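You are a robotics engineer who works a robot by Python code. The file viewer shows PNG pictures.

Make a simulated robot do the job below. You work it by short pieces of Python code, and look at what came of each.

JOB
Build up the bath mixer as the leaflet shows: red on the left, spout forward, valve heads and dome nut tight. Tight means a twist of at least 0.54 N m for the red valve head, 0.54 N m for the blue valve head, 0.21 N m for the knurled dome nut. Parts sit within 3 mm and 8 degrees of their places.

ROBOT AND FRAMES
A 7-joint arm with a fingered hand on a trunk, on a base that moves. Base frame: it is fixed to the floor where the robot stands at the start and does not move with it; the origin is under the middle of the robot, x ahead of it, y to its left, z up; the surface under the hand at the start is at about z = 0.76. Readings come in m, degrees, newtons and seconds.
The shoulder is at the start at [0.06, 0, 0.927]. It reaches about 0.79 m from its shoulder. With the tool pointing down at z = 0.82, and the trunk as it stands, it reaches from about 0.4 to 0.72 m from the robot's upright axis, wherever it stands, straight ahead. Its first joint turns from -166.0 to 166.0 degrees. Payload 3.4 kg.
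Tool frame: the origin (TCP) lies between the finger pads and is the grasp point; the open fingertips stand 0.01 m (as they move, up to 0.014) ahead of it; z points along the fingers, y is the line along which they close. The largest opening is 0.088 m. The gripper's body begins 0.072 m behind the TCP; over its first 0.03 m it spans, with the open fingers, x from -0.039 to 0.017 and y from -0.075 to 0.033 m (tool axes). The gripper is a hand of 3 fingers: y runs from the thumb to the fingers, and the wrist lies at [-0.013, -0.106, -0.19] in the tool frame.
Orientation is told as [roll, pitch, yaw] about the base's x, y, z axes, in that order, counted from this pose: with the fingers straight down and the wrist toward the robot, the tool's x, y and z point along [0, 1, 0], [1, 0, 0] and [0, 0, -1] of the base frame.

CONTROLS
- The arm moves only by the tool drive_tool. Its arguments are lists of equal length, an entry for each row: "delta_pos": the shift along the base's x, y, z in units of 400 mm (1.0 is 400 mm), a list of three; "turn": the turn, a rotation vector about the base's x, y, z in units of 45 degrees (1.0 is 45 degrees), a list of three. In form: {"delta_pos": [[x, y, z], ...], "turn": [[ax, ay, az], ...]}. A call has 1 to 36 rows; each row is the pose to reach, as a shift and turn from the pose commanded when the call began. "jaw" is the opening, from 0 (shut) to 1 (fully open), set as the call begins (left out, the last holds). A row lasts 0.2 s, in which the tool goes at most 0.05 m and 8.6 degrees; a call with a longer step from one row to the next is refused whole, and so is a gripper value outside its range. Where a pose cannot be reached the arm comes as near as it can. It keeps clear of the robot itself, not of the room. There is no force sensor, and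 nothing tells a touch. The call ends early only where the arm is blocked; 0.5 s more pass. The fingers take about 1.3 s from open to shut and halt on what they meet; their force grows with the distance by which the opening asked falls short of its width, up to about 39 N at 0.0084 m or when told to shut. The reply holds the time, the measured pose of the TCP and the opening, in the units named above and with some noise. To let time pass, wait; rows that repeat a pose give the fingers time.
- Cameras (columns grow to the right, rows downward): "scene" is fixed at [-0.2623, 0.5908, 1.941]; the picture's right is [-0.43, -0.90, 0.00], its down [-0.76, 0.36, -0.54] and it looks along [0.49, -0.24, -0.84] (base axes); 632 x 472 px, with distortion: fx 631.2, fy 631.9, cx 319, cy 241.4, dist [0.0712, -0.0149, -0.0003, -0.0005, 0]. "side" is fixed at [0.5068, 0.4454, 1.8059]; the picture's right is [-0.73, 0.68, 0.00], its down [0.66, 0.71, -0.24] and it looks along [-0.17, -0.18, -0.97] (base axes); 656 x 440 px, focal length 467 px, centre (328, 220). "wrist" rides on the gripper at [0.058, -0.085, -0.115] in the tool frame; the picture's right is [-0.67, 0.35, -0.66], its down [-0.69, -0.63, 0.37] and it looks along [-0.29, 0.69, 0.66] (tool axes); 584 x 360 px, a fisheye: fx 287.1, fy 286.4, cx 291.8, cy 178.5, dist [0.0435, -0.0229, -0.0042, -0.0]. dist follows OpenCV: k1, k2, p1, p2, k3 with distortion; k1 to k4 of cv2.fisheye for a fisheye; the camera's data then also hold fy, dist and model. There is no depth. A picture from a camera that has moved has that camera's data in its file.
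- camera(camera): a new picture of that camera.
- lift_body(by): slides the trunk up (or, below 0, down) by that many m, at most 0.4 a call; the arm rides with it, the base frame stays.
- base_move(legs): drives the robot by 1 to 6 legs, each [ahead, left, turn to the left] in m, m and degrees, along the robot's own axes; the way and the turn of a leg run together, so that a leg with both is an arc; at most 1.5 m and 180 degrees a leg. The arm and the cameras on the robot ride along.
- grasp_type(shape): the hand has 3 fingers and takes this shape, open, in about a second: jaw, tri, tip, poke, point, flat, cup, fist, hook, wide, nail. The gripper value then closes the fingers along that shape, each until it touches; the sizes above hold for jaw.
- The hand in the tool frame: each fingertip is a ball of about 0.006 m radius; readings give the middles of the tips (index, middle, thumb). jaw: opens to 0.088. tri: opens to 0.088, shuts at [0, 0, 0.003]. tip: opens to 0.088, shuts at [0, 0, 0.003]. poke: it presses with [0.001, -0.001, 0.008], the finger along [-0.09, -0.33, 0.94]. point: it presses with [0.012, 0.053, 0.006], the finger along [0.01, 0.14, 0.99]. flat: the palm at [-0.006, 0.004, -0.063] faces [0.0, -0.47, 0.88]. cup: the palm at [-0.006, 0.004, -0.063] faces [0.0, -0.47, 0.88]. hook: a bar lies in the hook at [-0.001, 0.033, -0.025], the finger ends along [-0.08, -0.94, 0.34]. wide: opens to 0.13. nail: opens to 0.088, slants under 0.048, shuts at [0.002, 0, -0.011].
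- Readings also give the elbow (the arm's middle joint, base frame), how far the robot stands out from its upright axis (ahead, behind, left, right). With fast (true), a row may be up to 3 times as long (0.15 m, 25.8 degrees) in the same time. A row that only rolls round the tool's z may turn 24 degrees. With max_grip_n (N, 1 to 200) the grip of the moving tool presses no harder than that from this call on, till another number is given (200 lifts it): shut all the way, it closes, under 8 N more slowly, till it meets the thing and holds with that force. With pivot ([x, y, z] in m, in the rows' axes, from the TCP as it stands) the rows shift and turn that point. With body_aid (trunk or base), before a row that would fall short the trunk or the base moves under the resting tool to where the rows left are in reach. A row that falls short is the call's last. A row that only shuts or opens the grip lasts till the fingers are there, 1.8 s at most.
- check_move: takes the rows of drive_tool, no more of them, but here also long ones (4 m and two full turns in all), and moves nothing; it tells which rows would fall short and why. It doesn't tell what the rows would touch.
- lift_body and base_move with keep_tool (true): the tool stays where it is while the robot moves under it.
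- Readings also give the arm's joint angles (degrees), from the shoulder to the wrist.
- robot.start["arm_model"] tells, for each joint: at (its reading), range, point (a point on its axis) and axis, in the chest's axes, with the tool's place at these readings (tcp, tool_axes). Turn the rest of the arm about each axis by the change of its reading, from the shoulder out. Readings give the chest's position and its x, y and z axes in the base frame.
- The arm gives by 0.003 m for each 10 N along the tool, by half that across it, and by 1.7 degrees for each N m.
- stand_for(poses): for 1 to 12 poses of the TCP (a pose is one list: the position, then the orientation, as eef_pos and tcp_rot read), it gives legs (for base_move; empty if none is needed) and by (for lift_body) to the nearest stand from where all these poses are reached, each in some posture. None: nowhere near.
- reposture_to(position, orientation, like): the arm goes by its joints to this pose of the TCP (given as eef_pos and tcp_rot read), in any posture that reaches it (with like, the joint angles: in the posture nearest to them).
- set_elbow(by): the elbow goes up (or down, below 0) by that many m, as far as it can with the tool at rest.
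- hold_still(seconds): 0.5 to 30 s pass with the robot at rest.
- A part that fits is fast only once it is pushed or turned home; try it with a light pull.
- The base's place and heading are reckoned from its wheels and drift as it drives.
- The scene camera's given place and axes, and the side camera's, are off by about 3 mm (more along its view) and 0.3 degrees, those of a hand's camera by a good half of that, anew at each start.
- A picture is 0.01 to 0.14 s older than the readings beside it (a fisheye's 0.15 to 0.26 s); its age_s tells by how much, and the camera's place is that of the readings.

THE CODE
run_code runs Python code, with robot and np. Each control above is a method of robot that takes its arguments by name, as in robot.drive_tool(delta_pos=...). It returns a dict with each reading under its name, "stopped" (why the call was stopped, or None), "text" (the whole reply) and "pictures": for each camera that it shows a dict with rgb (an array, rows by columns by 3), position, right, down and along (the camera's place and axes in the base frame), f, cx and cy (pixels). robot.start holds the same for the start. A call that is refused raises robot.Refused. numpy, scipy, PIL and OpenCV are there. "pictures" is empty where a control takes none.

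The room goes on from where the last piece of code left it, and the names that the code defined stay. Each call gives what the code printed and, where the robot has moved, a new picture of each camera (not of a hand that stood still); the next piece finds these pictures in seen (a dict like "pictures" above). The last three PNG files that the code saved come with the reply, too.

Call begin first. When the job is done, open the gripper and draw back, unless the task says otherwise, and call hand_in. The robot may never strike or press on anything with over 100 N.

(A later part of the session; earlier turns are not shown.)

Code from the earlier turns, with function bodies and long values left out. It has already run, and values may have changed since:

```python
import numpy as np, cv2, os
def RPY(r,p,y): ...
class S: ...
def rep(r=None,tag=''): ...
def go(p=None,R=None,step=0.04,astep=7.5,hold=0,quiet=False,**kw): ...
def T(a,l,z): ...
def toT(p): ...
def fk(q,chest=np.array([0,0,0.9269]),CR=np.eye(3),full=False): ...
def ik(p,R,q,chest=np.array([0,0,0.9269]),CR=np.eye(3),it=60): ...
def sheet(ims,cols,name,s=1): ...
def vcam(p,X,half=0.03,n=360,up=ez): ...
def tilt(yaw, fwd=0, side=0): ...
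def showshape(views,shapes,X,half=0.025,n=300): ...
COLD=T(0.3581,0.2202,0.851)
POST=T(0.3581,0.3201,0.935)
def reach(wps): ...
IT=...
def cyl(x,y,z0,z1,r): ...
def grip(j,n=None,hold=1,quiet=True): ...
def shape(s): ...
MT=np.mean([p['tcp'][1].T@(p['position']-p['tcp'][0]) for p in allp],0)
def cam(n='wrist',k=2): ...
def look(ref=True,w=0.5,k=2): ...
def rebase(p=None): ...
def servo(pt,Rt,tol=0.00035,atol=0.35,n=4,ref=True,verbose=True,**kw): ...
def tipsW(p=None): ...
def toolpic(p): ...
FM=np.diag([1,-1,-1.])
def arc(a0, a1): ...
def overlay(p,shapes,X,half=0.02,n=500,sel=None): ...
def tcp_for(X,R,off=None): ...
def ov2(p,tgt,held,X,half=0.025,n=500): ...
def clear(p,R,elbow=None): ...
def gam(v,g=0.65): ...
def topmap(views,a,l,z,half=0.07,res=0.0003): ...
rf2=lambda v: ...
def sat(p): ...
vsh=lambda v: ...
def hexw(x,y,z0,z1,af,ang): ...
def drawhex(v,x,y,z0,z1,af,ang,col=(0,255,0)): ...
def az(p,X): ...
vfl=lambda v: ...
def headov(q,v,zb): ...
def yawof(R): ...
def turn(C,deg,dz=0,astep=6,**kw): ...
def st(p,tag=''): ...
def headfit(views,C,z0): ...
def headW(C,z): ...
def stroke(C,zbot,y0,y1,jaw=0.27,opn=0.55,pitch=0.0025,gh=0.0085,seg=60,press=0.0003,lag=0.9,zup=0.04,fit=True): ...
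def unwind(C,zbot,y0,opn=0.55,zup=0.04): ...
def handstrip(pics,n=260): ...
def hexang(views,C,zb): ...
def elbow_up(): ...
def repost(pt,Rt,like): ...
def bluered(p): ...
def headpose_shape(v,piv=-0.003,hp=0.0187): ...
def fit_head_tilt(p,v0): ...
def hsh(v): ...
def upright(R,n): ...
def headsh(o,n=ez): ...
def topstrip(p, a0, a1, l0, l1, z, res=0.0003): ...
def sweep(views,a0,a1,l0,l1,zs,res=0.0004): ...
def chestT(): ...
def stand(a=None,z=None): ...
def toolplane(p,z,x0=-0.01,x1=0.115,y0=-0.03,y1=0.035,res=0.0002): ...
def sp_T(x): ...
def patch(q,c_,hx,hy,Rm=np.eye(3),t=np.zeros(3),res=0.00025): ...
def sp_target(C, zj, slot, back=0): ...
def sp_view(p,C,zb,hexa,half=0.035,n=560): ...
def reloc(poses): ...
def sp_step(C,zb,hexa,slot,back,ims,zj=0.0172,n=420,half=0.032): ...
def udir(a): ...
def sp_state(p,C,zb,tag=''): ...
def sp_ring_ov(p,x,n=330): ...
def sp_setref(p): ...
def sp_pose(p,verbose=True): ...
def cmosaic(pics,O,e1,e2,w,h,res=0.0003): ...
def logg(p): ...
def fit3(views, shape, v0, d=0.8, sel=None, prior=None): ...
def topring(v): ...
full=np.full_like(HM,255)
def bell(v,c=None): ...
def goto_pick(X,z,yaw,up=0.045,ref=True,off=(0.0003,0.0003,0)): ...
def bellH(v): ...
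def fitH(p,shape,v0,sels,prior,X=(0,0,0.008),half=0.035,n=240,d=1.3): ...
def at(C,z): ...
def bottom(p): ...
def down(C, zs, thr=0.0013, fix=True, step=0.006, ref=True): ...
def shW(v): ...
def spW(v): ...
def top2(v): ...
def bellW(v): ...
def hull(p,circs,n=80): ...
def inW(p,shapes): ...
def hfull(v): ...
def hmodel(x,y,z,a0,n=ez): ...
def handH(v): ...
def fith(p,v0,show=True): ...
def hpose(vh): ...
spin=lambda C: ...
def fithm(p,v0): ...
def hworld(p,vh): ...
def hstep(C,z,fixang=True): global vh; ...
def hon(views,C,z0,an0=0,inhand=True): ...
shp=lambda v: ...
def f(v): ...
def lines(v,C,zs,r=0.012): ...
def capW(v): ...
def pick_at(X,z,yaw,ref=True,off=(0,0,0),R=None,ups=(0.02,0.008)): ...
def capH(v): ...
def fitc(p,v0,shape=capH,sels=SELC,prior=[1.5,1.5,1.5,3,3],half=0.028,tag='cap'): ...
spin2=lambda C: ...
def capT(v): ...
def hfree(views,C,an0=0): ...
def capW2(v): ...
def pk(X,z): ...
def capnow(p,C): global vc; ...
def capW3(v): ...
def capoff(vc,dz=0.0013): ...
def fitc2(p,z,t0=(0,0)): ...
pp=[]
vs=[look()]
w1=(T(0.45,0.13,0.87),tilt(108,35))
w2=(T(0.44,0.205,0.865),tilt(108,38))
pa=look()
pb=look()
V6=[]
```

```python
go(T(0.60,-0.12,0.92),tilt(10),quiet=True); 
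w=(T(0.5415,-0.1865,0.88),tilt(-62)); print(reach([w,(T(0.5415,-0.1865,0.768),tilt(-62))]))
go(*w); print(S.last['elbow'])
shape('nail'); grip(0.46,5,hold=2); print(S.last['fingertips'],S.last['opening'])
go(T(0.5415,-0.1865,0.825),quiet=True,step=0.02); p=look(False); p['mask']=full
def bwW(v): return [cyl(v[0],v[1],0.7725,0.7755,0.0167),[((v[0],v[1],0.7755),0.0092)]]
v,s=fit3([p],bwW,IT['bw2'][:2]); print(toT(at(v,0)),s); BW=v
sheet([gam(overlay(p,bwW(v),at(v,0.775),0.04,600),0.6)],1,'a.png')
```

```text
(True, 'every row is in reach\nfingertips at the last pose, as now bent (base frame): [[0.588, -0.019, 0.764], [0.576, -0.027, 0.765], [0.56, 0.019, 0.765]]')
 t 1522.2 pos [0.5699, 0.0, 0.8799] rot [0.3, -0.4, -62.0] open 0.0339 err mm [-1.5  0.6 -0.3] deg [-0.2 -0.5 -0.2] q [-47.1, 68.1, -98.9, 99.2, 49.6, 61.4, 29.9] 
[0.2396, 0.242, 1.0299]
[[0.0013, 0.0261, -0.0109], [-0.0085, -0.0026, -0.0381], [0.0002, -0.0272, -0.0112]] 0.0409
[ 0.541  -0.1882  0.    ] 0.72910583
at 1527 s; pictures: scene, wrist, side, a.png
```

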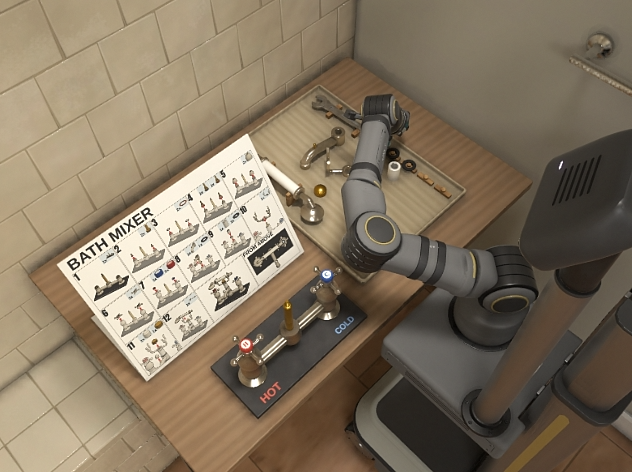

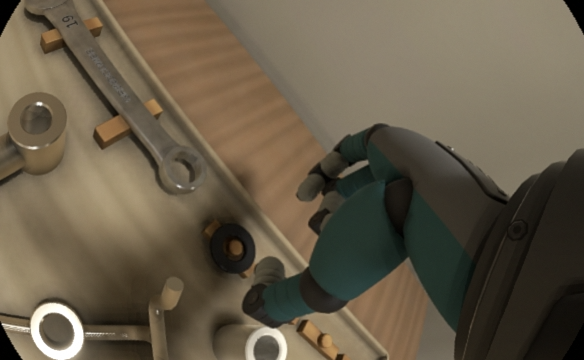

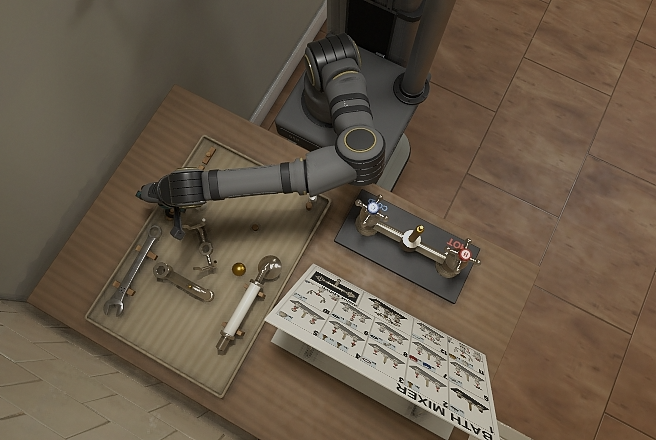

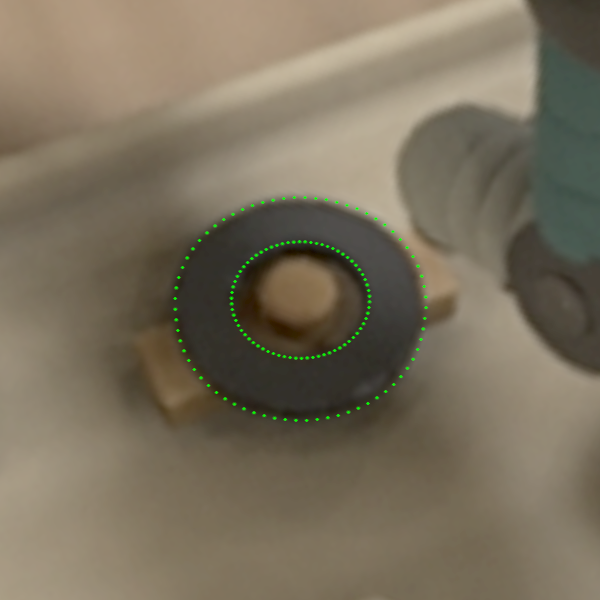

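```python
S.last=robot.set_elbow(by=0.08); rep(); print(S.last['elbow'])
R=tilt(-62); g=at(BW,0.7682)-R@np.array([0.0015,0.0005,0])
p=servo(g+[0,0,0.025],R,n=2,step=0.012,ref=False); p['mask']=full
v,s=fit3([p],bwW,BW); print(toT(at(v,0)),s); BW=v; g=at(BW,0.7682)-R@np.array([0.0015,0.0005,0]); rebase(p)
ps=[p]
for u in (0.012,0.005,0.0):
    go(g+[0,0,u],R,quiet=True,step=0.005); p=look(False); e=p['tool'][0]-S.p; print(u,(e*1000).round(2),S.last['elbow']); ps.append(p)
    if e[2]>0.002: break
    if u>0: rebase(p)
sheet([gam(overlay(q,bwW(BW),at(BW,0.785),0.06,400),0.6) for q in ps],4,'a.png')
```

```text
t 1528.2 pos [0.5713, 0.0, 0.8255] rot [0.3, -0.4, -61.9] open 0.0414 err mm [-0.1  0.6  0.3] deg [-0.2 -0.5 -0.1] q [-45.2, 50.6, -77.9, 103.4, 24.0, 43.2, 49.0] 
[0.2296, 0.2088, 1.0907]
 servo [-0.6   0.88  0.77] [0.11 0.47 0.15] None
 servo [0.82 0.79 0.12] [-0.19  0.05  0.15] None
[ 0.5412 -0.1878  0.    ] 0.61804295
0.012 [-0.93  2.45  0.79] [0.2445, 0.211, 1.0773]
0.005 [-0.2  -2.72  0.61] [0.2469, 0.2144, 1.0705]
0.0 [ 0.76 -0.47  1.01] [0.2443, 0.2123, 1.0667]
at 1535 s; pictures: scene, wrist, side, a.png
```

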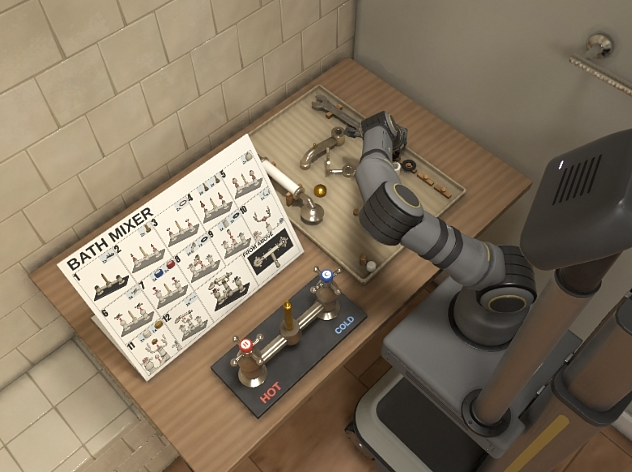

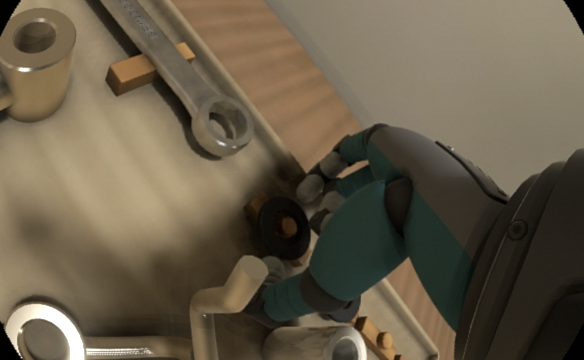

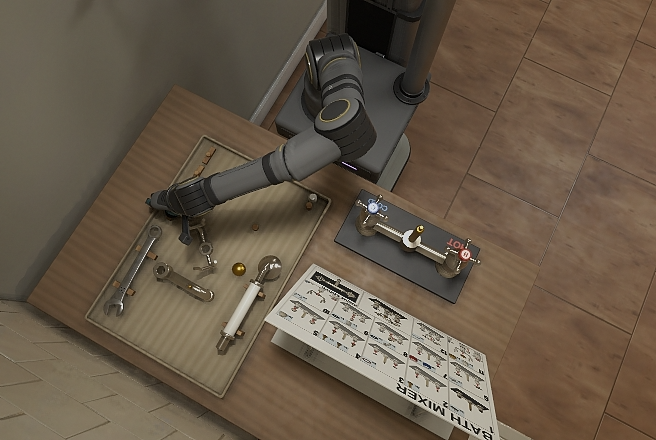

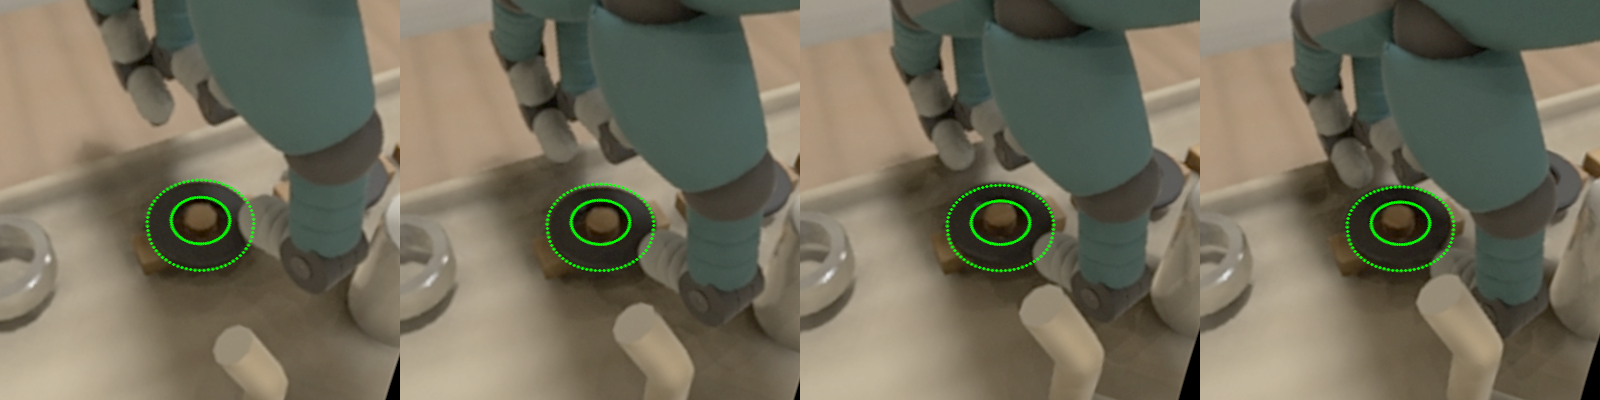

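```python
rebase(p); go(g,R,quiet=True); p=look(False); p['mask']=full; print(((p['tool'][0]-g)*1000).round(2))
tp,tR=p['tool']; v,s=fit3([p],bwW,BW); o0=FM@tR.T@(at(v,0.7755)-tp); print('ring top in tool',o0*1000)
grip(0.0,5,hold=3); p0=look(False); print(S.last['opening'],S.last['fingertips'])
go(S.p+[0,0,0.008],step=0.004,quiet=True); p1=look(False); print(S.last['opening'])
def bwH(v):
    n=np.array([v[3],v[4],0.02]); n/=np.linalg.norm(n); o=np.array(v[:3])   # o = centre of the top face
    return [[(o,0.0167,n),(o-0.003*n,0.0167,n)],[(o,0.0092,n)]]
vb=np.r_[o0,0,0]
sheet([gam(q,0.55) for q in showshape([toolpic(q) for q in (p0,p1)],bwH(vb),np.array([0,0,0.005]),0.035,600)],2,'a.png')
```

```text
[-0.71  2.03 -0.36]
ring top in tool [ 1.3508 -1.8098  7.6565]
0.0286 [[0.001, 0.019, -0.0107], [-0.008, -0.0028, -0.0473], [0.0004, -0.0226, -0.0107]]
0.0281
at 1540 s; pictures: scene, wrist, side, a.png
```

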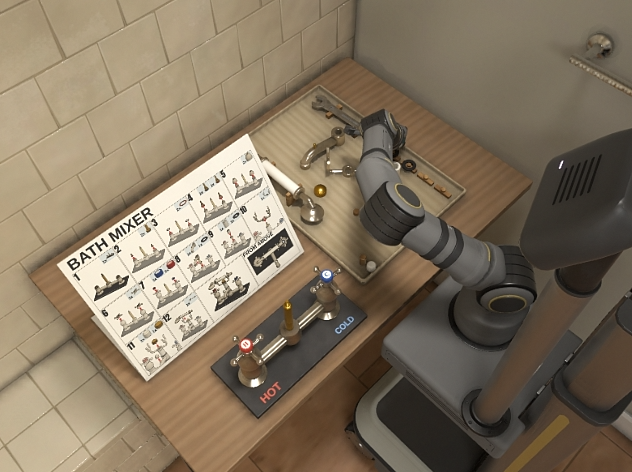

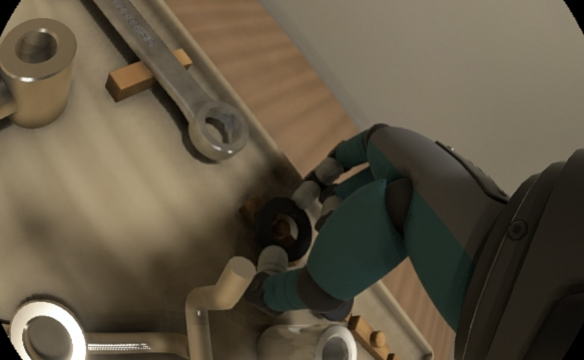

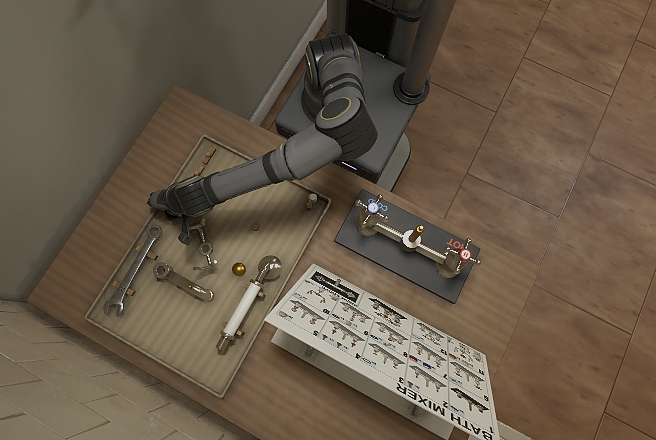

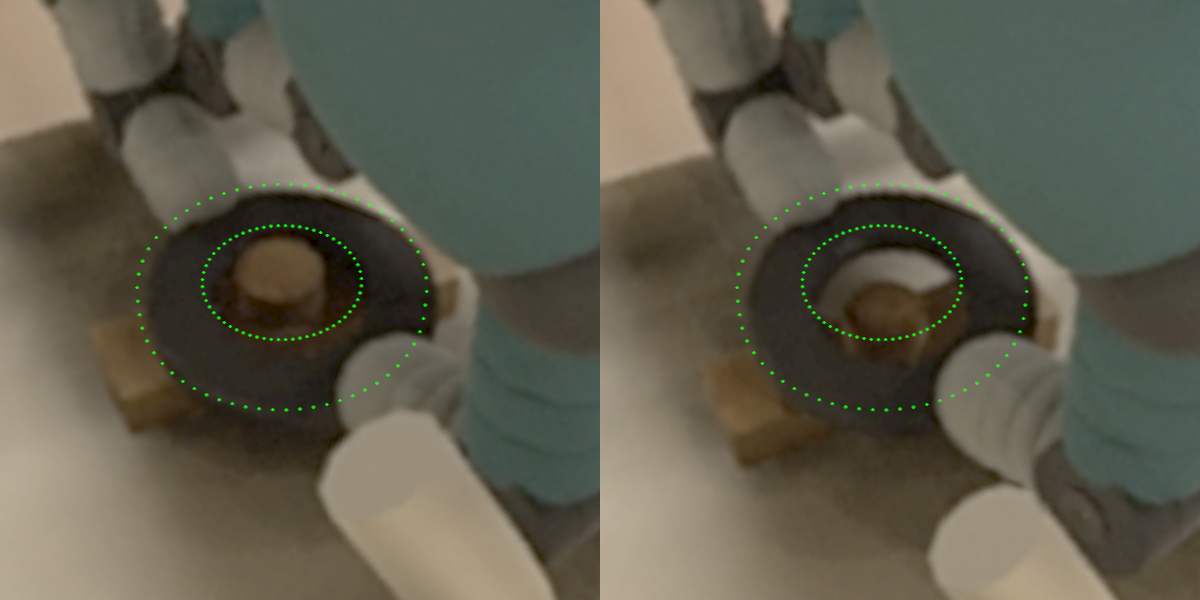

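```python
go(S.p+[0,0,0.03],step=0.008,quiet=True); go(T(0.545,-0.18,0.90),step=0.02,quiet=True); p=look(False)
SELW=[(0,359.9),(0,359.9)]
def fitw(p,v0,z=None,C=None):
    z=v0[2] if z is None else z
    q=vcam(toolpic(p),np.array([0,0,0.005]),0.032,240)
    sel=lambda P_,N,k:(arc(65,215)(P_,N,k)|arc(255,20)(P_,N,k)) if k==0 else arc(340,200)(P_,N,k)
    v,s=fit3([q],lambda u:bwH([u[0],u[1],z,u[2],u[3]]),[v0[0],v0[1],v0[3],v0[4]],d=1.4,sel=sel,prior=[5,5,5,5])
    v=np.array([v[0],v[1],z,v[2],v[3]]); tp,tR=p['tool']; n=np.array([v[3],v[4],0.02]); n/=np.linalg.norm(n)
    print('washer',(v[:3]*1000).round(2),'tilt',np.degrees(v[3:]/0.02).round(1),round(float(s),3),'open',S.last['opening'],'' if C is None else ((tp+tR@FM@v[:3]-at(C,0))*1000).round(1)); return v
vb=fitw(p,np.array([0.0012,0.0003,0.0072,0,0])); pa=p; va=vb
wps=[(T(0.54,-0.12,0.95),tilt(-10)),(T(0.50,0.0,0.98),tilt(45)),(T(0.42,0.16,1.0),tilt(80)),(T(0.3581,0.3201,0.985),tilt(85))]
print(reach(wps)[0])
for w in wps: go(*w,quiet=True,step=0.025,astep=6); print(S.last['joint angles'],S.last['opening'])
p=look(); vb=fitw(p,vb,C=POST); print(p['nlm'])
sheet([gam(showshape([toolpic(q)],bwH(v_),np.array([0,0,0.005]),0.035,600)[0],0.6) for q,v_ in ((pa,va),(p,vb))],2,'a.png')
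```

```text
washer [1.79 1.33 7.2 ] tilt [0.2 6.4] 0.661 open 0.0277 
True
[-82.5, 12.6, -103.9, 107.6, 9.2, 39.1, 5.8] 0.0277
[-109.4, 17.5, -129.9, 110.4, 45.5, 60.2, -61.7] 0.0277
[-125.0, 31.5, -131.4, 112.8, 58.4, 79.2, -76.4] 0.0277
[-147.0, 26.8, -118.2, 108.3, 51.0, 59.8, -50.8] 0.0277
washer [1.6  1.29 7.2 ] tilt [-0.1  5.7] 0.666 open 0.0277 [ -1.8   1.4 990.1]
26
at 1553 s; pictures: scene, wrist, side, a.png
```

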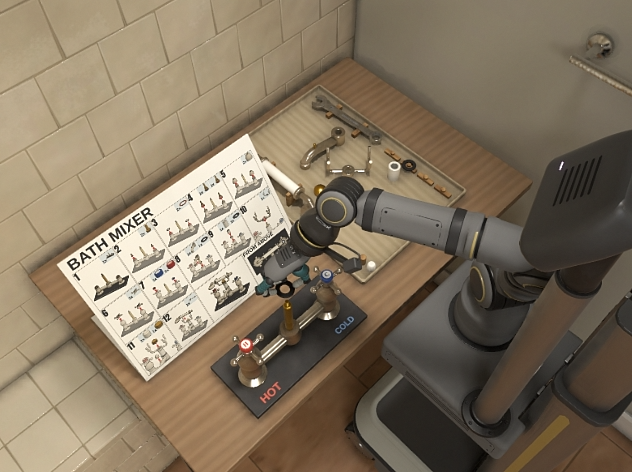

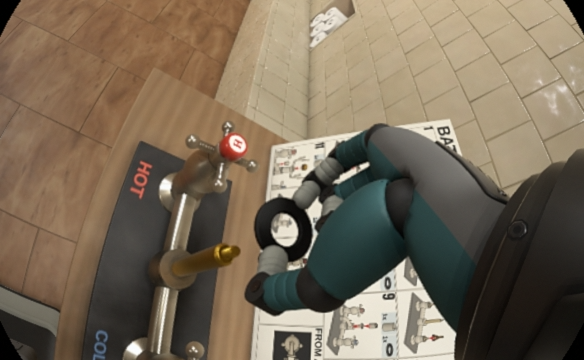

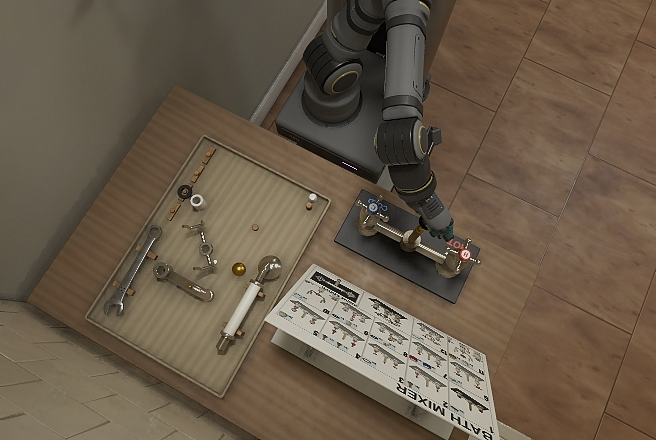

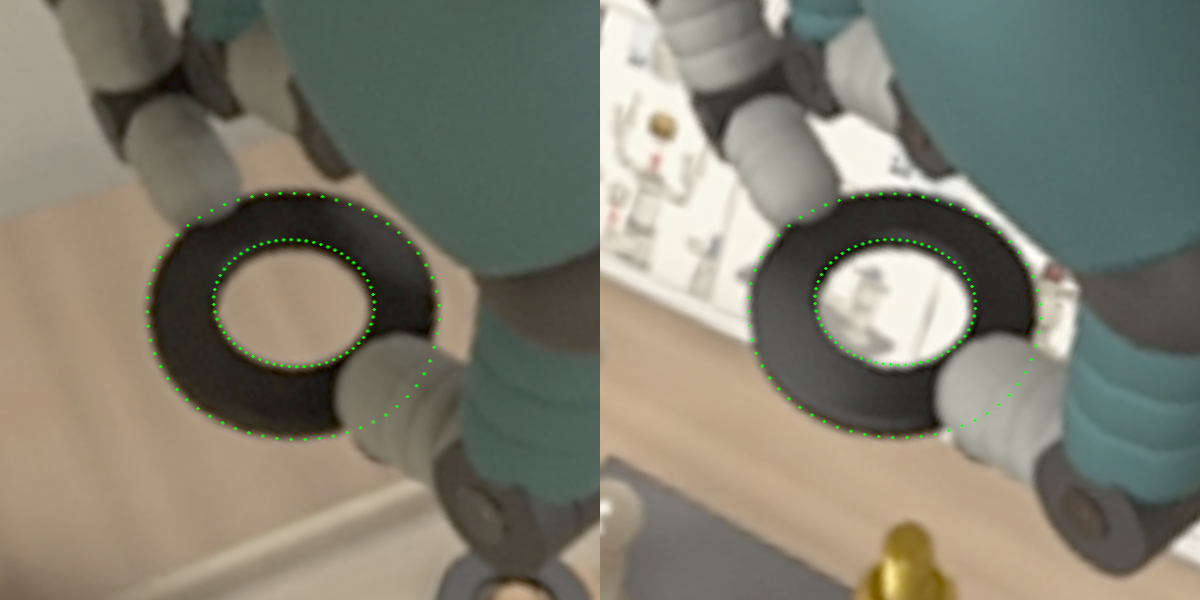

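```python
S.off=vb[:3]-np.array([0,0,0.0015])
def leanpath(C,yaw,z0,z1,side): 
    return [(tcp_for(at(C,z0),tilt(yaw)),tilt(yaw)),(tcp_for(at(C,z0),tilt(yaw,0,side)),tilt(yaw,0,side)),(tcp_for(at(C,z1),tilt(yaw,0,side)),tilt(yaw,0,side))]
for ya in (85,90,100):
    w=leanpath(POST,ya,0.91,0.842,-42); print(ya,reach(w)); print(toT(w[-1][0]+w[-1][1]@MT),toT(w[-1][0]+w[-1][1]@np.array([-0.013,-0.106,-0.19])))
def postW(v): return [cyl(v[0],v[1],0.86,0.917,v[2]),cyl(v[0],v[1],0.92,0.934,0.004)]
```

```text
85 (False, "would fall short: row 2, 3 (row 2: the arm would meet the robot's body; short by 0.002 m and 16.0 degrees; another posture of the arm reaches the last pose; with body_aid the robot looks for a place from which the rows are in reach)\nfingertips at the last pose, as now bent (base frame): [[0.233, 0.441, 0.845], [0.213, 0.421, 0.878], [0.229, 0.4, 0.845]]")
[0.222  0.2906 0.8836] [0.213  0.2694 0.9887]
90 (False, "would fall short: row 2, 3 (row 2: the arm would meet the robot's body; short by 0.001 m and 13.0 degrees; another posture of the arm reaches the last pose; with body_aid the robot looks for a place from which the rows are in reach)\nfingertips at the last pose, as now bent (base frame): [[0.231, 0.441, 0.845], [0.213, 0.419, 0.878], [0.231, 0.4, 0.845]]")
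[0.2251 0.2788 0.8836] [0.218  0.257  0.9887]
100 (False, "would fall short: row 2, 3 (row 2: the arm would meet the robot's body; short by 0.001 m and 11.0 degrees; another posture of the arm reaches the last pose; with body_aid the robot looks for a place from which the rows are in reach)\nfingertips at the last pose, as now bent (base frame): [[0.227, 0.44, 0.845], [0.214, 0.415, 0.878], [0.234, 0.4, 0.845]]")
[0.2343 0.2564 0.8836] [0.2311 0.2336 0.9887]
at 1553 s; pictures: scene, wrist, side
```

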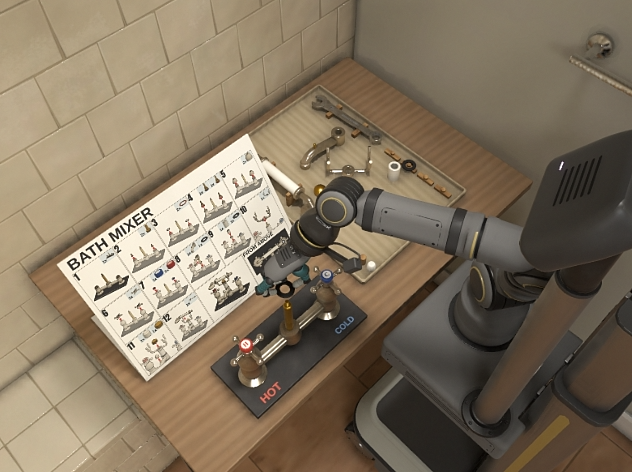

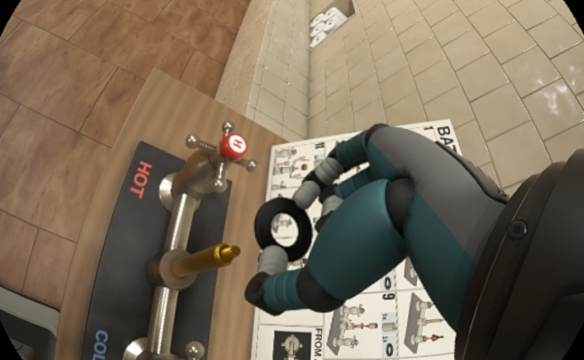

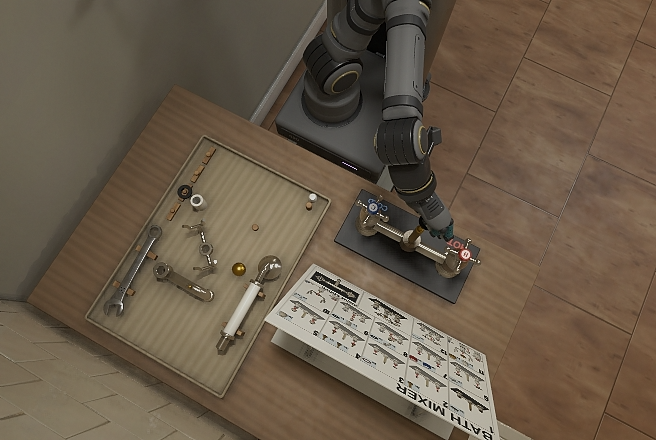

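```python
go(T(0.42,0.16,1.03),tilt(75),quiet=True,step=0.025); go(T(0.52,-0.03,1.06),tilt(45),quiet=True,step=0.025); rep()
q0=np.array(S.last['joint angles']); 
ch=np.array(S.last['chest position']); CR=np.array(S.last['chest axes']).T
pb_,Rb_=np.array(S.last['eef_pos']),RPY(*S.last['tcp_rot'])
print(fk(q0,ch,CR)[0],pb_)
```

```text
t 1557.9 pos [0.5012, 0.1421, 1.0593] rot [0.1, 0.2, 45.4] open 0.0276 err mm [ 0.9  1.6 -0.9] deg [-0.1  0.2  0.2] q [-101.0, 6.4, -121.4, 88.6, 33.1, 70.1, -50.5] 
[0.4091 0.3201 1.0565] [0.5012 0.1421 1.0593]
at 1558 s; pictures: scene, wrist, side
```

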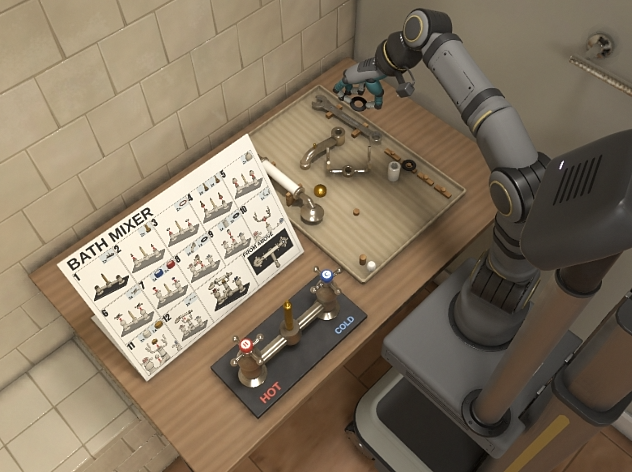

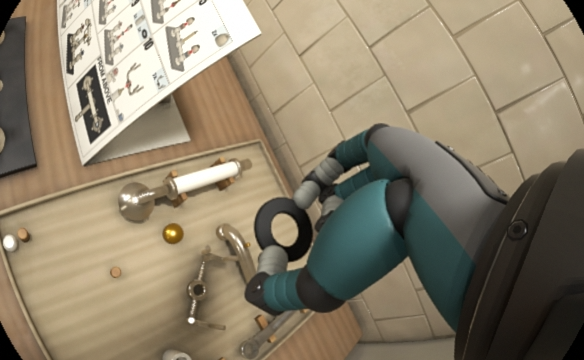

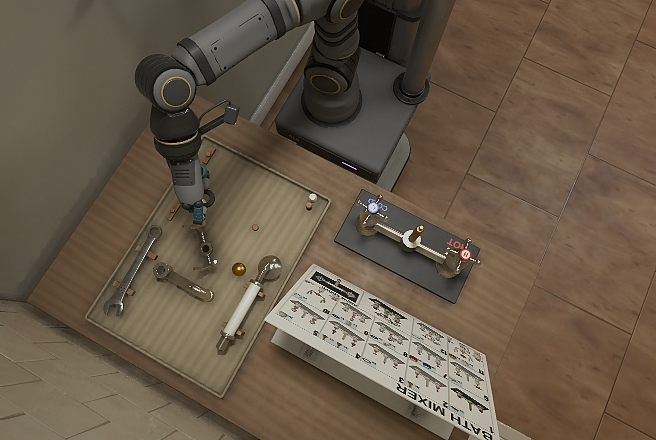

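```python
q0=np.radians(robot.start['arm_model']['at']); qa=np.radians(S.last['joint angles']); print(fk(qa,ch,CR)[0],pb_)
qb,e=ik(pb_,Rb_,np.radians([15,0,-5,90,30,70,-50]),ch,CR); print(np.degrees(qb).round(0),e)
for t in np.linspace(0,1,6): print(toT(fk(qa+(qb-qa)*t,ch,CR)[0]).round(3),end=' ')
repost(S.p,S.R,np.degrees(qb).round(1).tolist()); p=look(); vb=fitw(p,vb)
```

```text
[0.5024 0.1421 1.0581] [0.5012 0.1421 1.0593]
[ 13.  -3.  -3.  89.  25.  68. -46.] 1.7788135369984566e-05
[ 0.521 -0.027  1.058] [ 0.526 -0.029  1.04 ] [ 0.528 -0.031  1.032] [ 0.527 -0.032  1.036] [ 0.524 -0.031  1.047] [ 0.52  -0.026  1.059] Traceback (most recent call last):
  File "code188", line 4, in <module>
    repost(S.p,S.R,np.degrees(qb).round(1).tolist()); p=look(); vb=fitw(p,vb)
    ~~~~~~^^^^^^^^^^^^^^^^^^^^^^^^^^^^^^^^^^^^^^^^^^
  File "code68", line 8, in repost
    r=robot.reposture_to(position=(S.G.T@(np.array(pt)-S.g)).tolist(),orientation=toRPY(S.G.T@Rt).tolist(),like=list(like)); S.last=r
Refused: it found no way there; nothing moved
at 1558 s; pictures: scene, wrist, side
```

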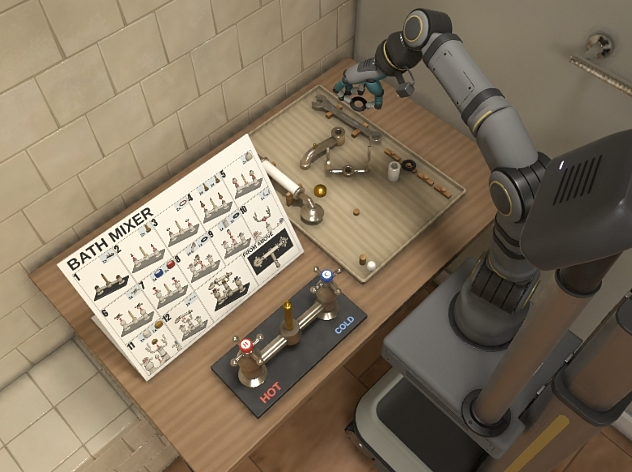

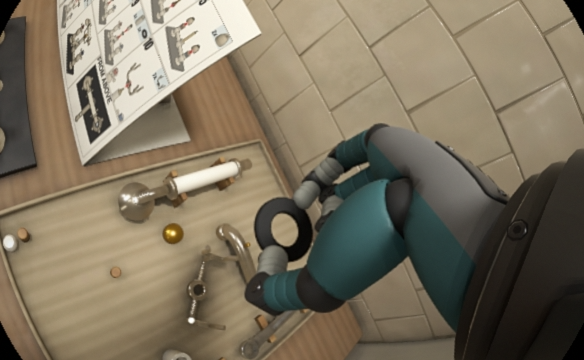

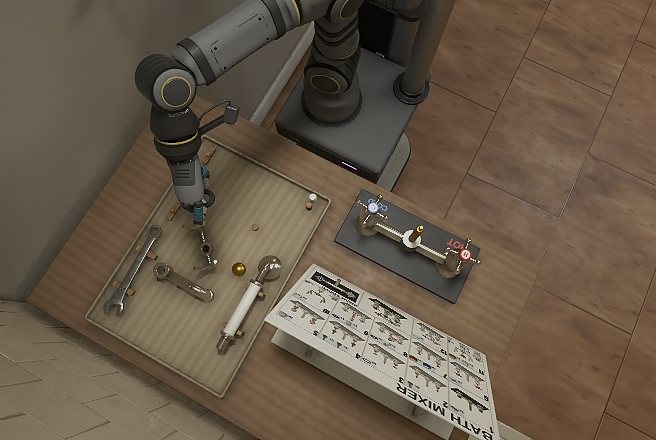

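```python
done=False
for tg,ya in [(T(0.58,-0.08,1.05),20),(T(0.62,-0.08,1.05),20),(T(0.58,-0.08,1.1),10),(T(0.55,-0.05,1.0),30)]:
    for like in ([15,10,0,80,0,60,0],[-10,10,-25,80,10,60,-15]):
        qb,e=ik(S.G.T@(tg-S.g),S.G.T@tilt(ya),np.radians(like),ch,CR)
        try:
            repost(tg,tilt(ya),np.degrees(qb).round(1).tolist()); done=True; break
        except robot.Refused as ex: print(np.degrees(qb).round(0),ex)
    if done: break
p=look(); vb=fitw(p,vb)
```

```text
[ 17.   6.   3.  80.  11.  59. -19.] it found no way there; nothing moved
 t 1561.7 pos [0.5731, 0.1117, 1.05] rot [0.1, 0.1, 20.4] open 0.0276 err mm [-0.2 -1.  -0.2] deg [0.1 0.1 0.2] q [-7.3, 6.4, -24.7, 80.0, 15.6, 59.2, -21.5] 
[0.1716, 0.0511, 1.1821]
washer [1.61 1.04 7.2 ] tilt [-0.5  8.4] 0.636 open 0.0276
at 1562 s; pictures: scene, wrist, side
```

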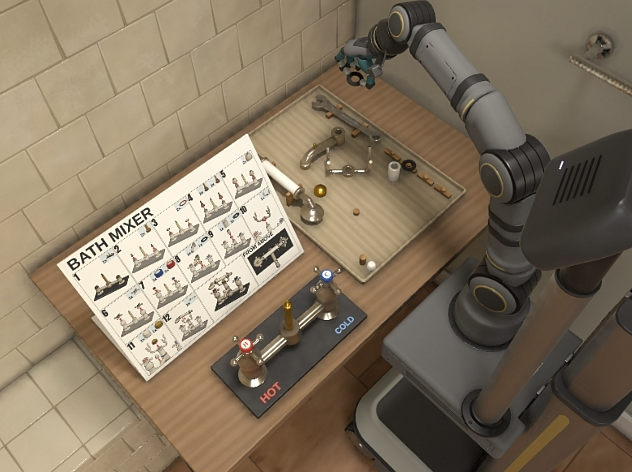

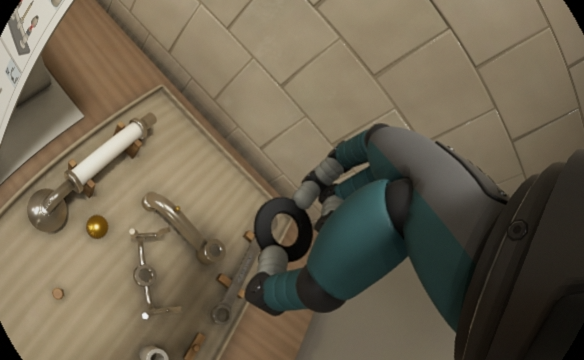

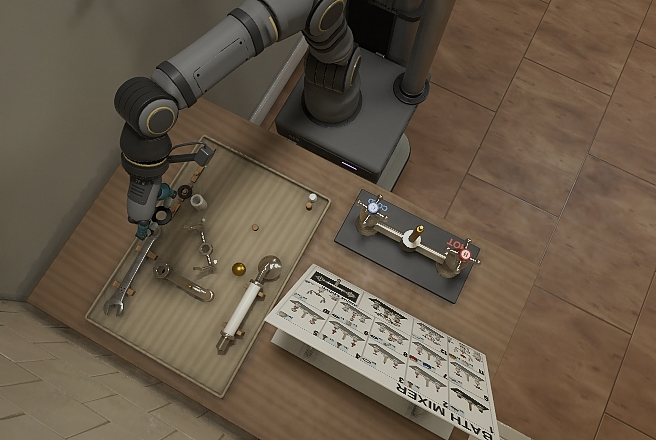

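```python
for w in [(T(0.50,0.02,1.02),tilt(50)),(T(0.42,0.18,1.0),tilt(80)),(T(0.3581,0.3201,0.985),tilt(90))]: go(*w,quiet=True,step=0.025,astep=6)
rep(); p=look(); vb=fitw(p,vb,C=POST); S.off=vb[:3]-np.array([0,0,0.0015])
for ya in (90,100,108):
    w=leanpath(POST,ya,0.91,0.842,-42); print(ya,reach(w))
```

```text
t 1568.8 pos [0.2344, 0.4205, 0.9845] rot [0.0, 0.2, 90.3] open 0.0276 err mm [ 0.8  1.3 -0.7] deg [-0.2 -0.   0.1] q [-34.0, -8.7, 9.8, 107.7, 23.3, 49.5, -37.5] 
washer [1.61 1.32 7.2 ] tilt [-0.   5.7] 0.666 open 0.0276 [ -1.9   0.  991.4]
90 (True, 'every row is in reach\nfingertips at the last pose, as now bent (base frame): [[0.23, 0.439, 0.846], [0.213, 0.417, 0.879], [0.231, 0.398, 0.846]]')
100 (True, 'every row is in reach\nfingertips at the last pose, as now bent (base frame): [[0.227, 0.439, 0.846], [0.214, 0.414, 0.879], [0.234, 0.398, 0.846]]')
108 (True, 'every row is in reach\nfingertips at the last pose, as now bent (base frame): [[0.224, 0.437, 0.846], [0.215, 0.411, 0.879], [0.237, 0.398, 0.846]]')
at 1569 s; pictures: scene, wrist, side
```

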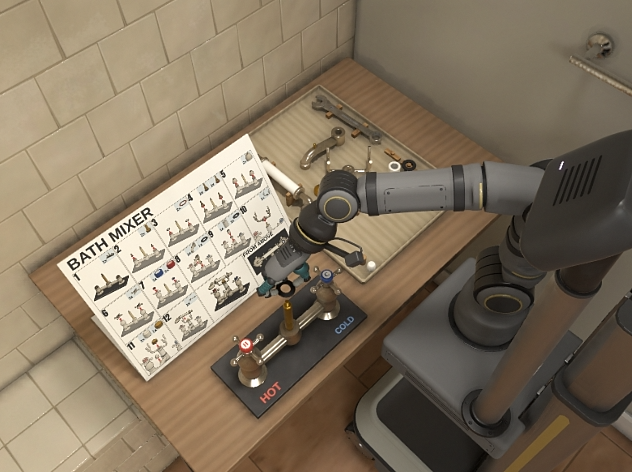

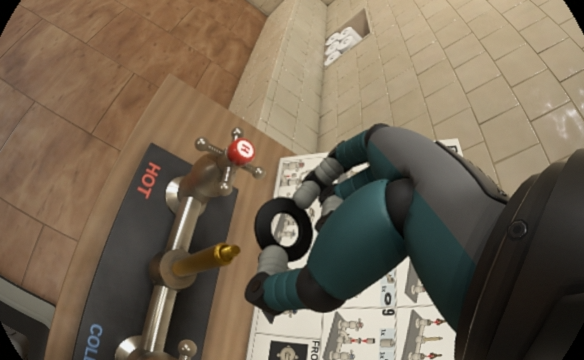

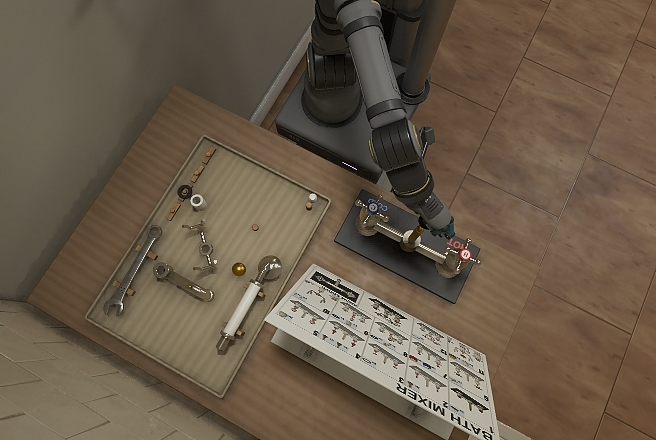

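```python
Rt=tilt(90); p=servo(tcp_for(at(POST,0.942),Rt),Rt,step=0.015,n=2); vb=fitw(p,vb,C=POST); rebase(p)
postM=lambda:[cyl(POST[0],POST[1],0.835,0.917,0.0075),cyl(POST[0],POST[1],0.92,0.935,0.004)]
ps=[p]+down(POST,[0.928,0.922,0.917,0.911],thr=0.0025,step=0.005); vb=fitw(ps[-1],vb,C=POST)
sheet([gam(ov2(q,postM(),bwH(vb),at(POST,0.925),0.04,400),0.65) for q in ps],3,'a.png')
```

```text
servo [-0.2  -0.82  1.28] [ 0.17 -0.05  0.  ] 25
 servo [ 0.21 -0.21 -0.37] [-0.22  0.26  0.02] 23
washer [1.57 1.25 7.2 ] tilt [-0.   5.7] 0.649 open 0.0276 [ -0.2   0.3 943.9]
z 928.0 e [ 0.27 -0.79  0.41] rot [-0.    0.04  0.01] bottom [  0.3  -0.8 928.4] open 0.0276 lm 23
z 922.0 e [-0.22 -0.3   0.84] rot [0.02 0.01 0.01] bottom [ -0.2  -0.3 922.8] open 0.0275 lm 21
z 917.0 e [-0.08 -0.36  1.35] rot [0.02 0.06 0.02] bottom [ -0.1  -0.4 918.4] open 0.0275 lm 22
z 911.0 e [ 0.12 -0.6   0.55] rot [0.03 0.18 0.01] bottom [  0.1  -0.6 911.6] open 0.0276 lm 23
washer [1.9  0.63 7.2 ] tilt [-0.7  7.8] 0.564 open 0.0276 [ -0.2   0.1 913.1]
at 1577 s; pictures: scene, wrist, side, a.png
```

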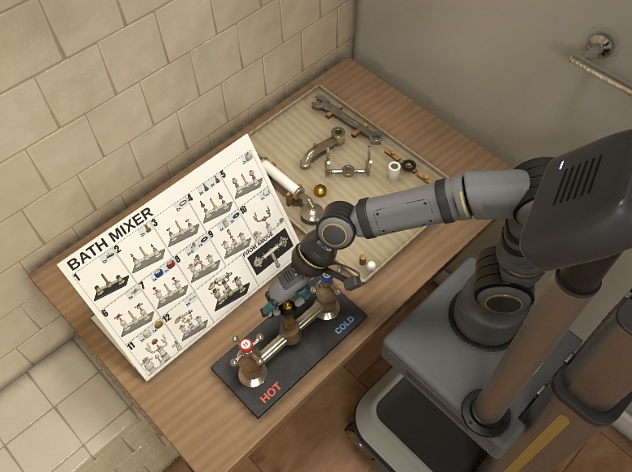

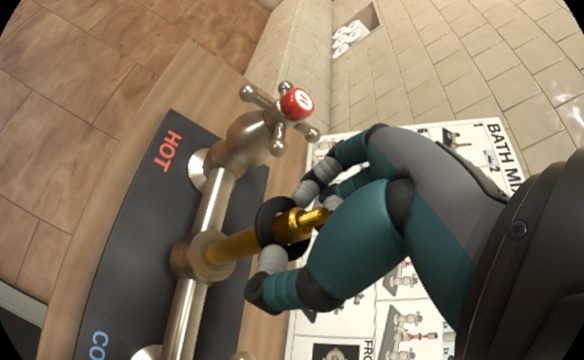

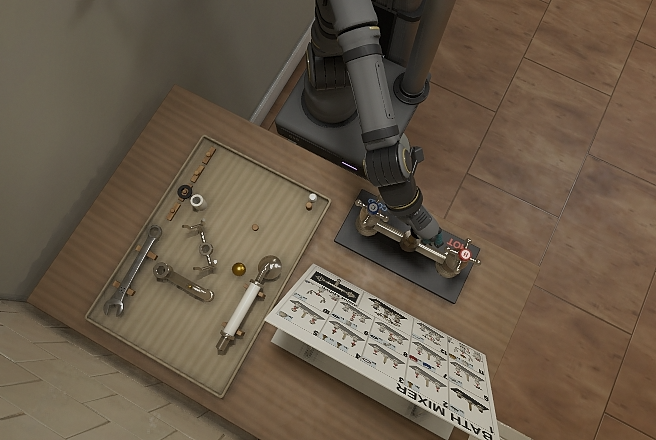

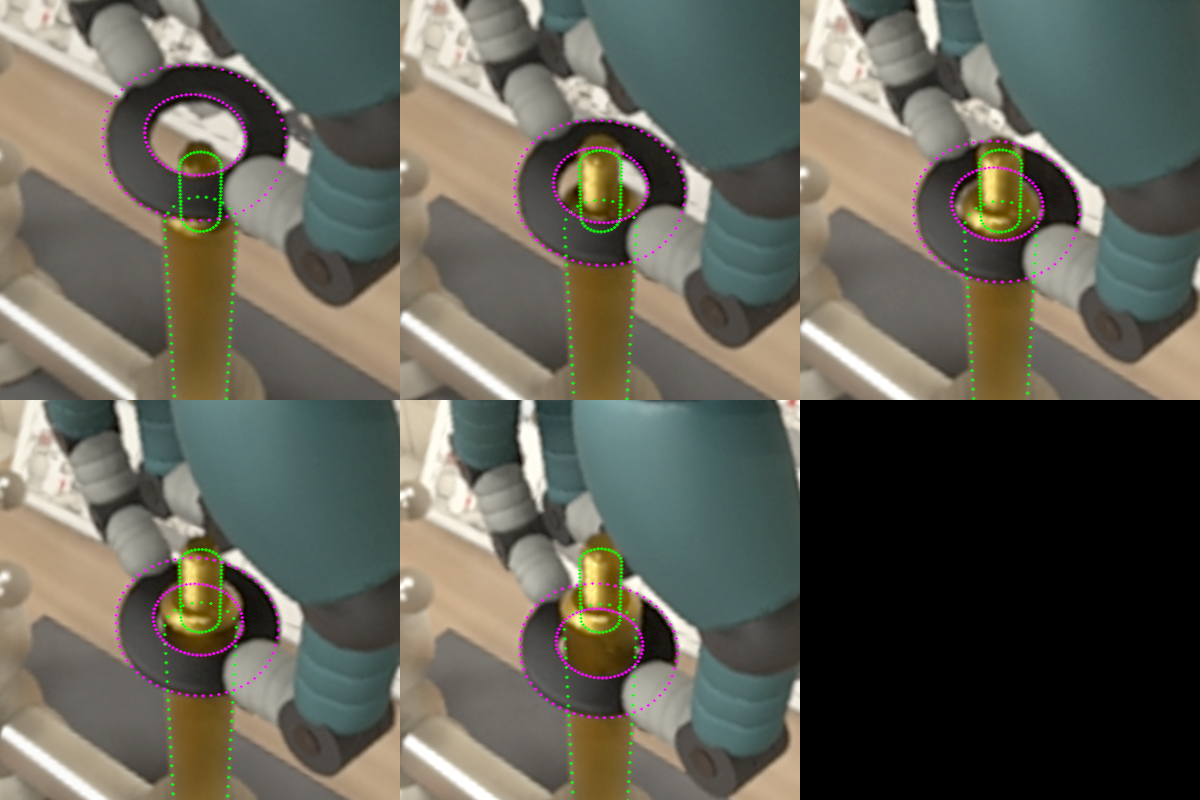

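```python
rebase(ps[-1]); pp=[]
for sd_,z in ((-14,0.910),(-28,0.908),(-42,0.904)):
    R=tilt(90,0,sd_); go(tcp_for(at(POST,z),R),R,quiet=True,astep=3.5); p=look(); e=p['tool'][0]-S.p; st(p,'side %d'%sd_); pp.append(p)
    if np.linalg.norm(e)<0.002: S.p=S.p+e*0.7
sheet([gam(ov2(q,postM(),[],at(POST,0.915),0.045,500),0.65) for q in pp],3,'a.png')
```

```text
side -14 yaw 90.0 e [3.56 0.04 0.51] rot [ 0.11  1.14 -0.34] bottom z 910.6 open 0.0278 lm 26
side -28 yaw 90.0 e [8.02 0.57 1.86] rot [ 0.45  1.6  -0.32] bottom z 910.0 open 0.023 lm 28
 t 1583.0 pos [0.2562, 0.4245, 0.9046] rot [-37.5, 0.3, 89.6] open 0.0103 err mm [17.6  3.9  3.6] deg [-0.3  4.5 -0.6] q [-10.2, -12.6, 49.4, 128.1, -43.4, 20.5, 14.8] STOP stopped in row 4: the arm was blocked; the commanded pose is now the measured one
time_s: 1583.0
eef_pos: [0.2562, 0.4245, 0.9046]
tcp_rot: [-37.5, 0.3, 89.6]
opening: 0.0103
shape: nail
fingertips: [[0.0031, 0.0084, -0.0105], [-0.0078, -0.0016, -0.0467], [-0.0002, -0.0149, -0.0112]]
joint angles: [-10.2, -12.6, 49.4, 128.1, -43.4, 20.5, 14.8]
elbow: [0.0695, 0.0447, 1.1862]
joints allow a turn about the tool's z of: [20.0, 0.0]
trunk travel left (down, up): [-0.402, 0.188]
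robot x, y, heading: [0.0555, 0.0203, 19.2]
stands out: [0.333, 0.275, 0.371, 0.281]
chest position: [0.0556, 0.0196, 0.928]
chest axes: [[0.9463, 0.3234, -0.0013], [-0.3234, 0.9463, -0.0005], [0.0011, 0.0009, 1.0]]
stopped in row 4: the arm was blocked; the commanded pose is now the measured one
Traceback (most recent call last):
  File "code192", line 3, in <module>
    R=tilt(90,0,sd_); go(tcp_for(at(POST,z),R),R,quiet=True,astep=3.5); p=look(); e=p['tool'][0]-S.p; st(p,'side %d'%sd_); pp.append(p)
                      ~~^^^^^^^^^^^^^^^^^^^^^^^^^^^^^^^^^^^^^^^^^^^^^^
  File "code4", line 41, in go
    return run_rows(rows,quiet,**kw)
  File "code8", line 8, in run_rows
    rep(r); print(r['text']); S.p,S.R=meas(r); raise Stop(str(r['stopped']))
                                               ^^^^^^^^^^^^^^^^^^^^^^^^^^^^^
Stop: stopped in row 4: the arm was blocked; the commanded pose is now the measured one
at 1583 s; pictures: scene, wrist, side
```

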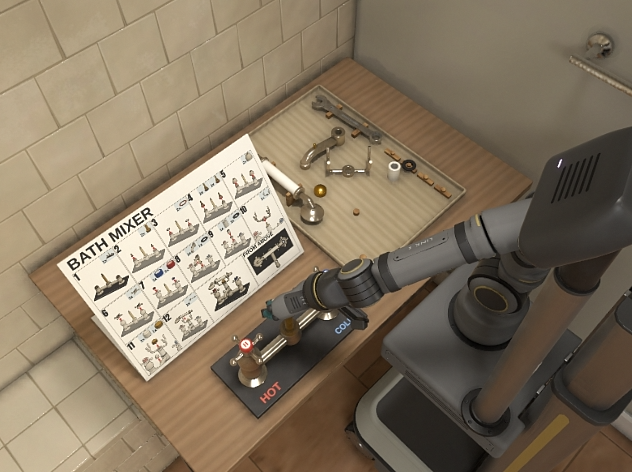

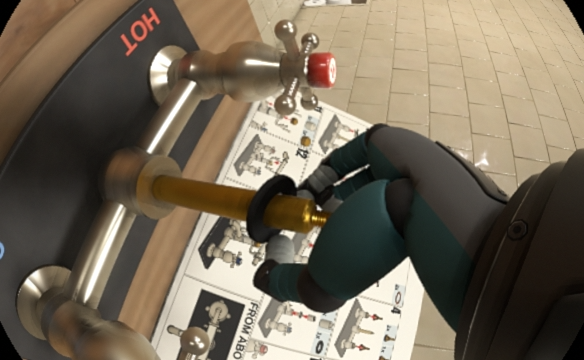

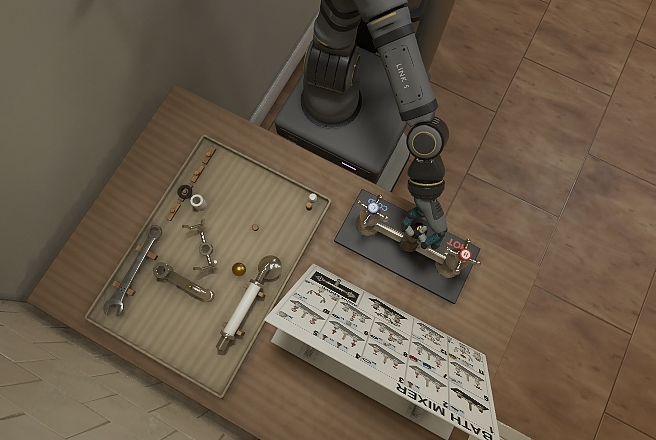

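```python
p=look(); print(p['nlm'],toT(p['tool'][0]),toT(POST),S.last['opening']); print((tipsW(p)-at(POST,0))*1000)
sheet([gam(ov2(q,postM(),[],at(POST,0.915),0.045,500),0.65) for q in pp+[p]],3,'a.png')
sc=cam('scene'); sd=cam('side')
sheet([cv2.resize(sc['rgb'][260:380,220:380],None,fx=5,fy=5,interpolation=cv2.INTER_CUBIC),cv2.resize(sd['rgb'][170:290,350:490],None,fx=5,fy=5,interpolation=cv2.INTER_CUBIC)],2,'b.png')
```

```text
33 [0.3767 0.3205 0.9041] [0.3581 0.3201 0.935 ] 0.0082
[[  8.5703  15.8564 911.0306]
 [ -5.7919   6.2431 945.9449]
 [ 12.6518  -7.9657 913.5075]]
at 1583 s; pictures: scene, wrist, side, a.png, b.png
```

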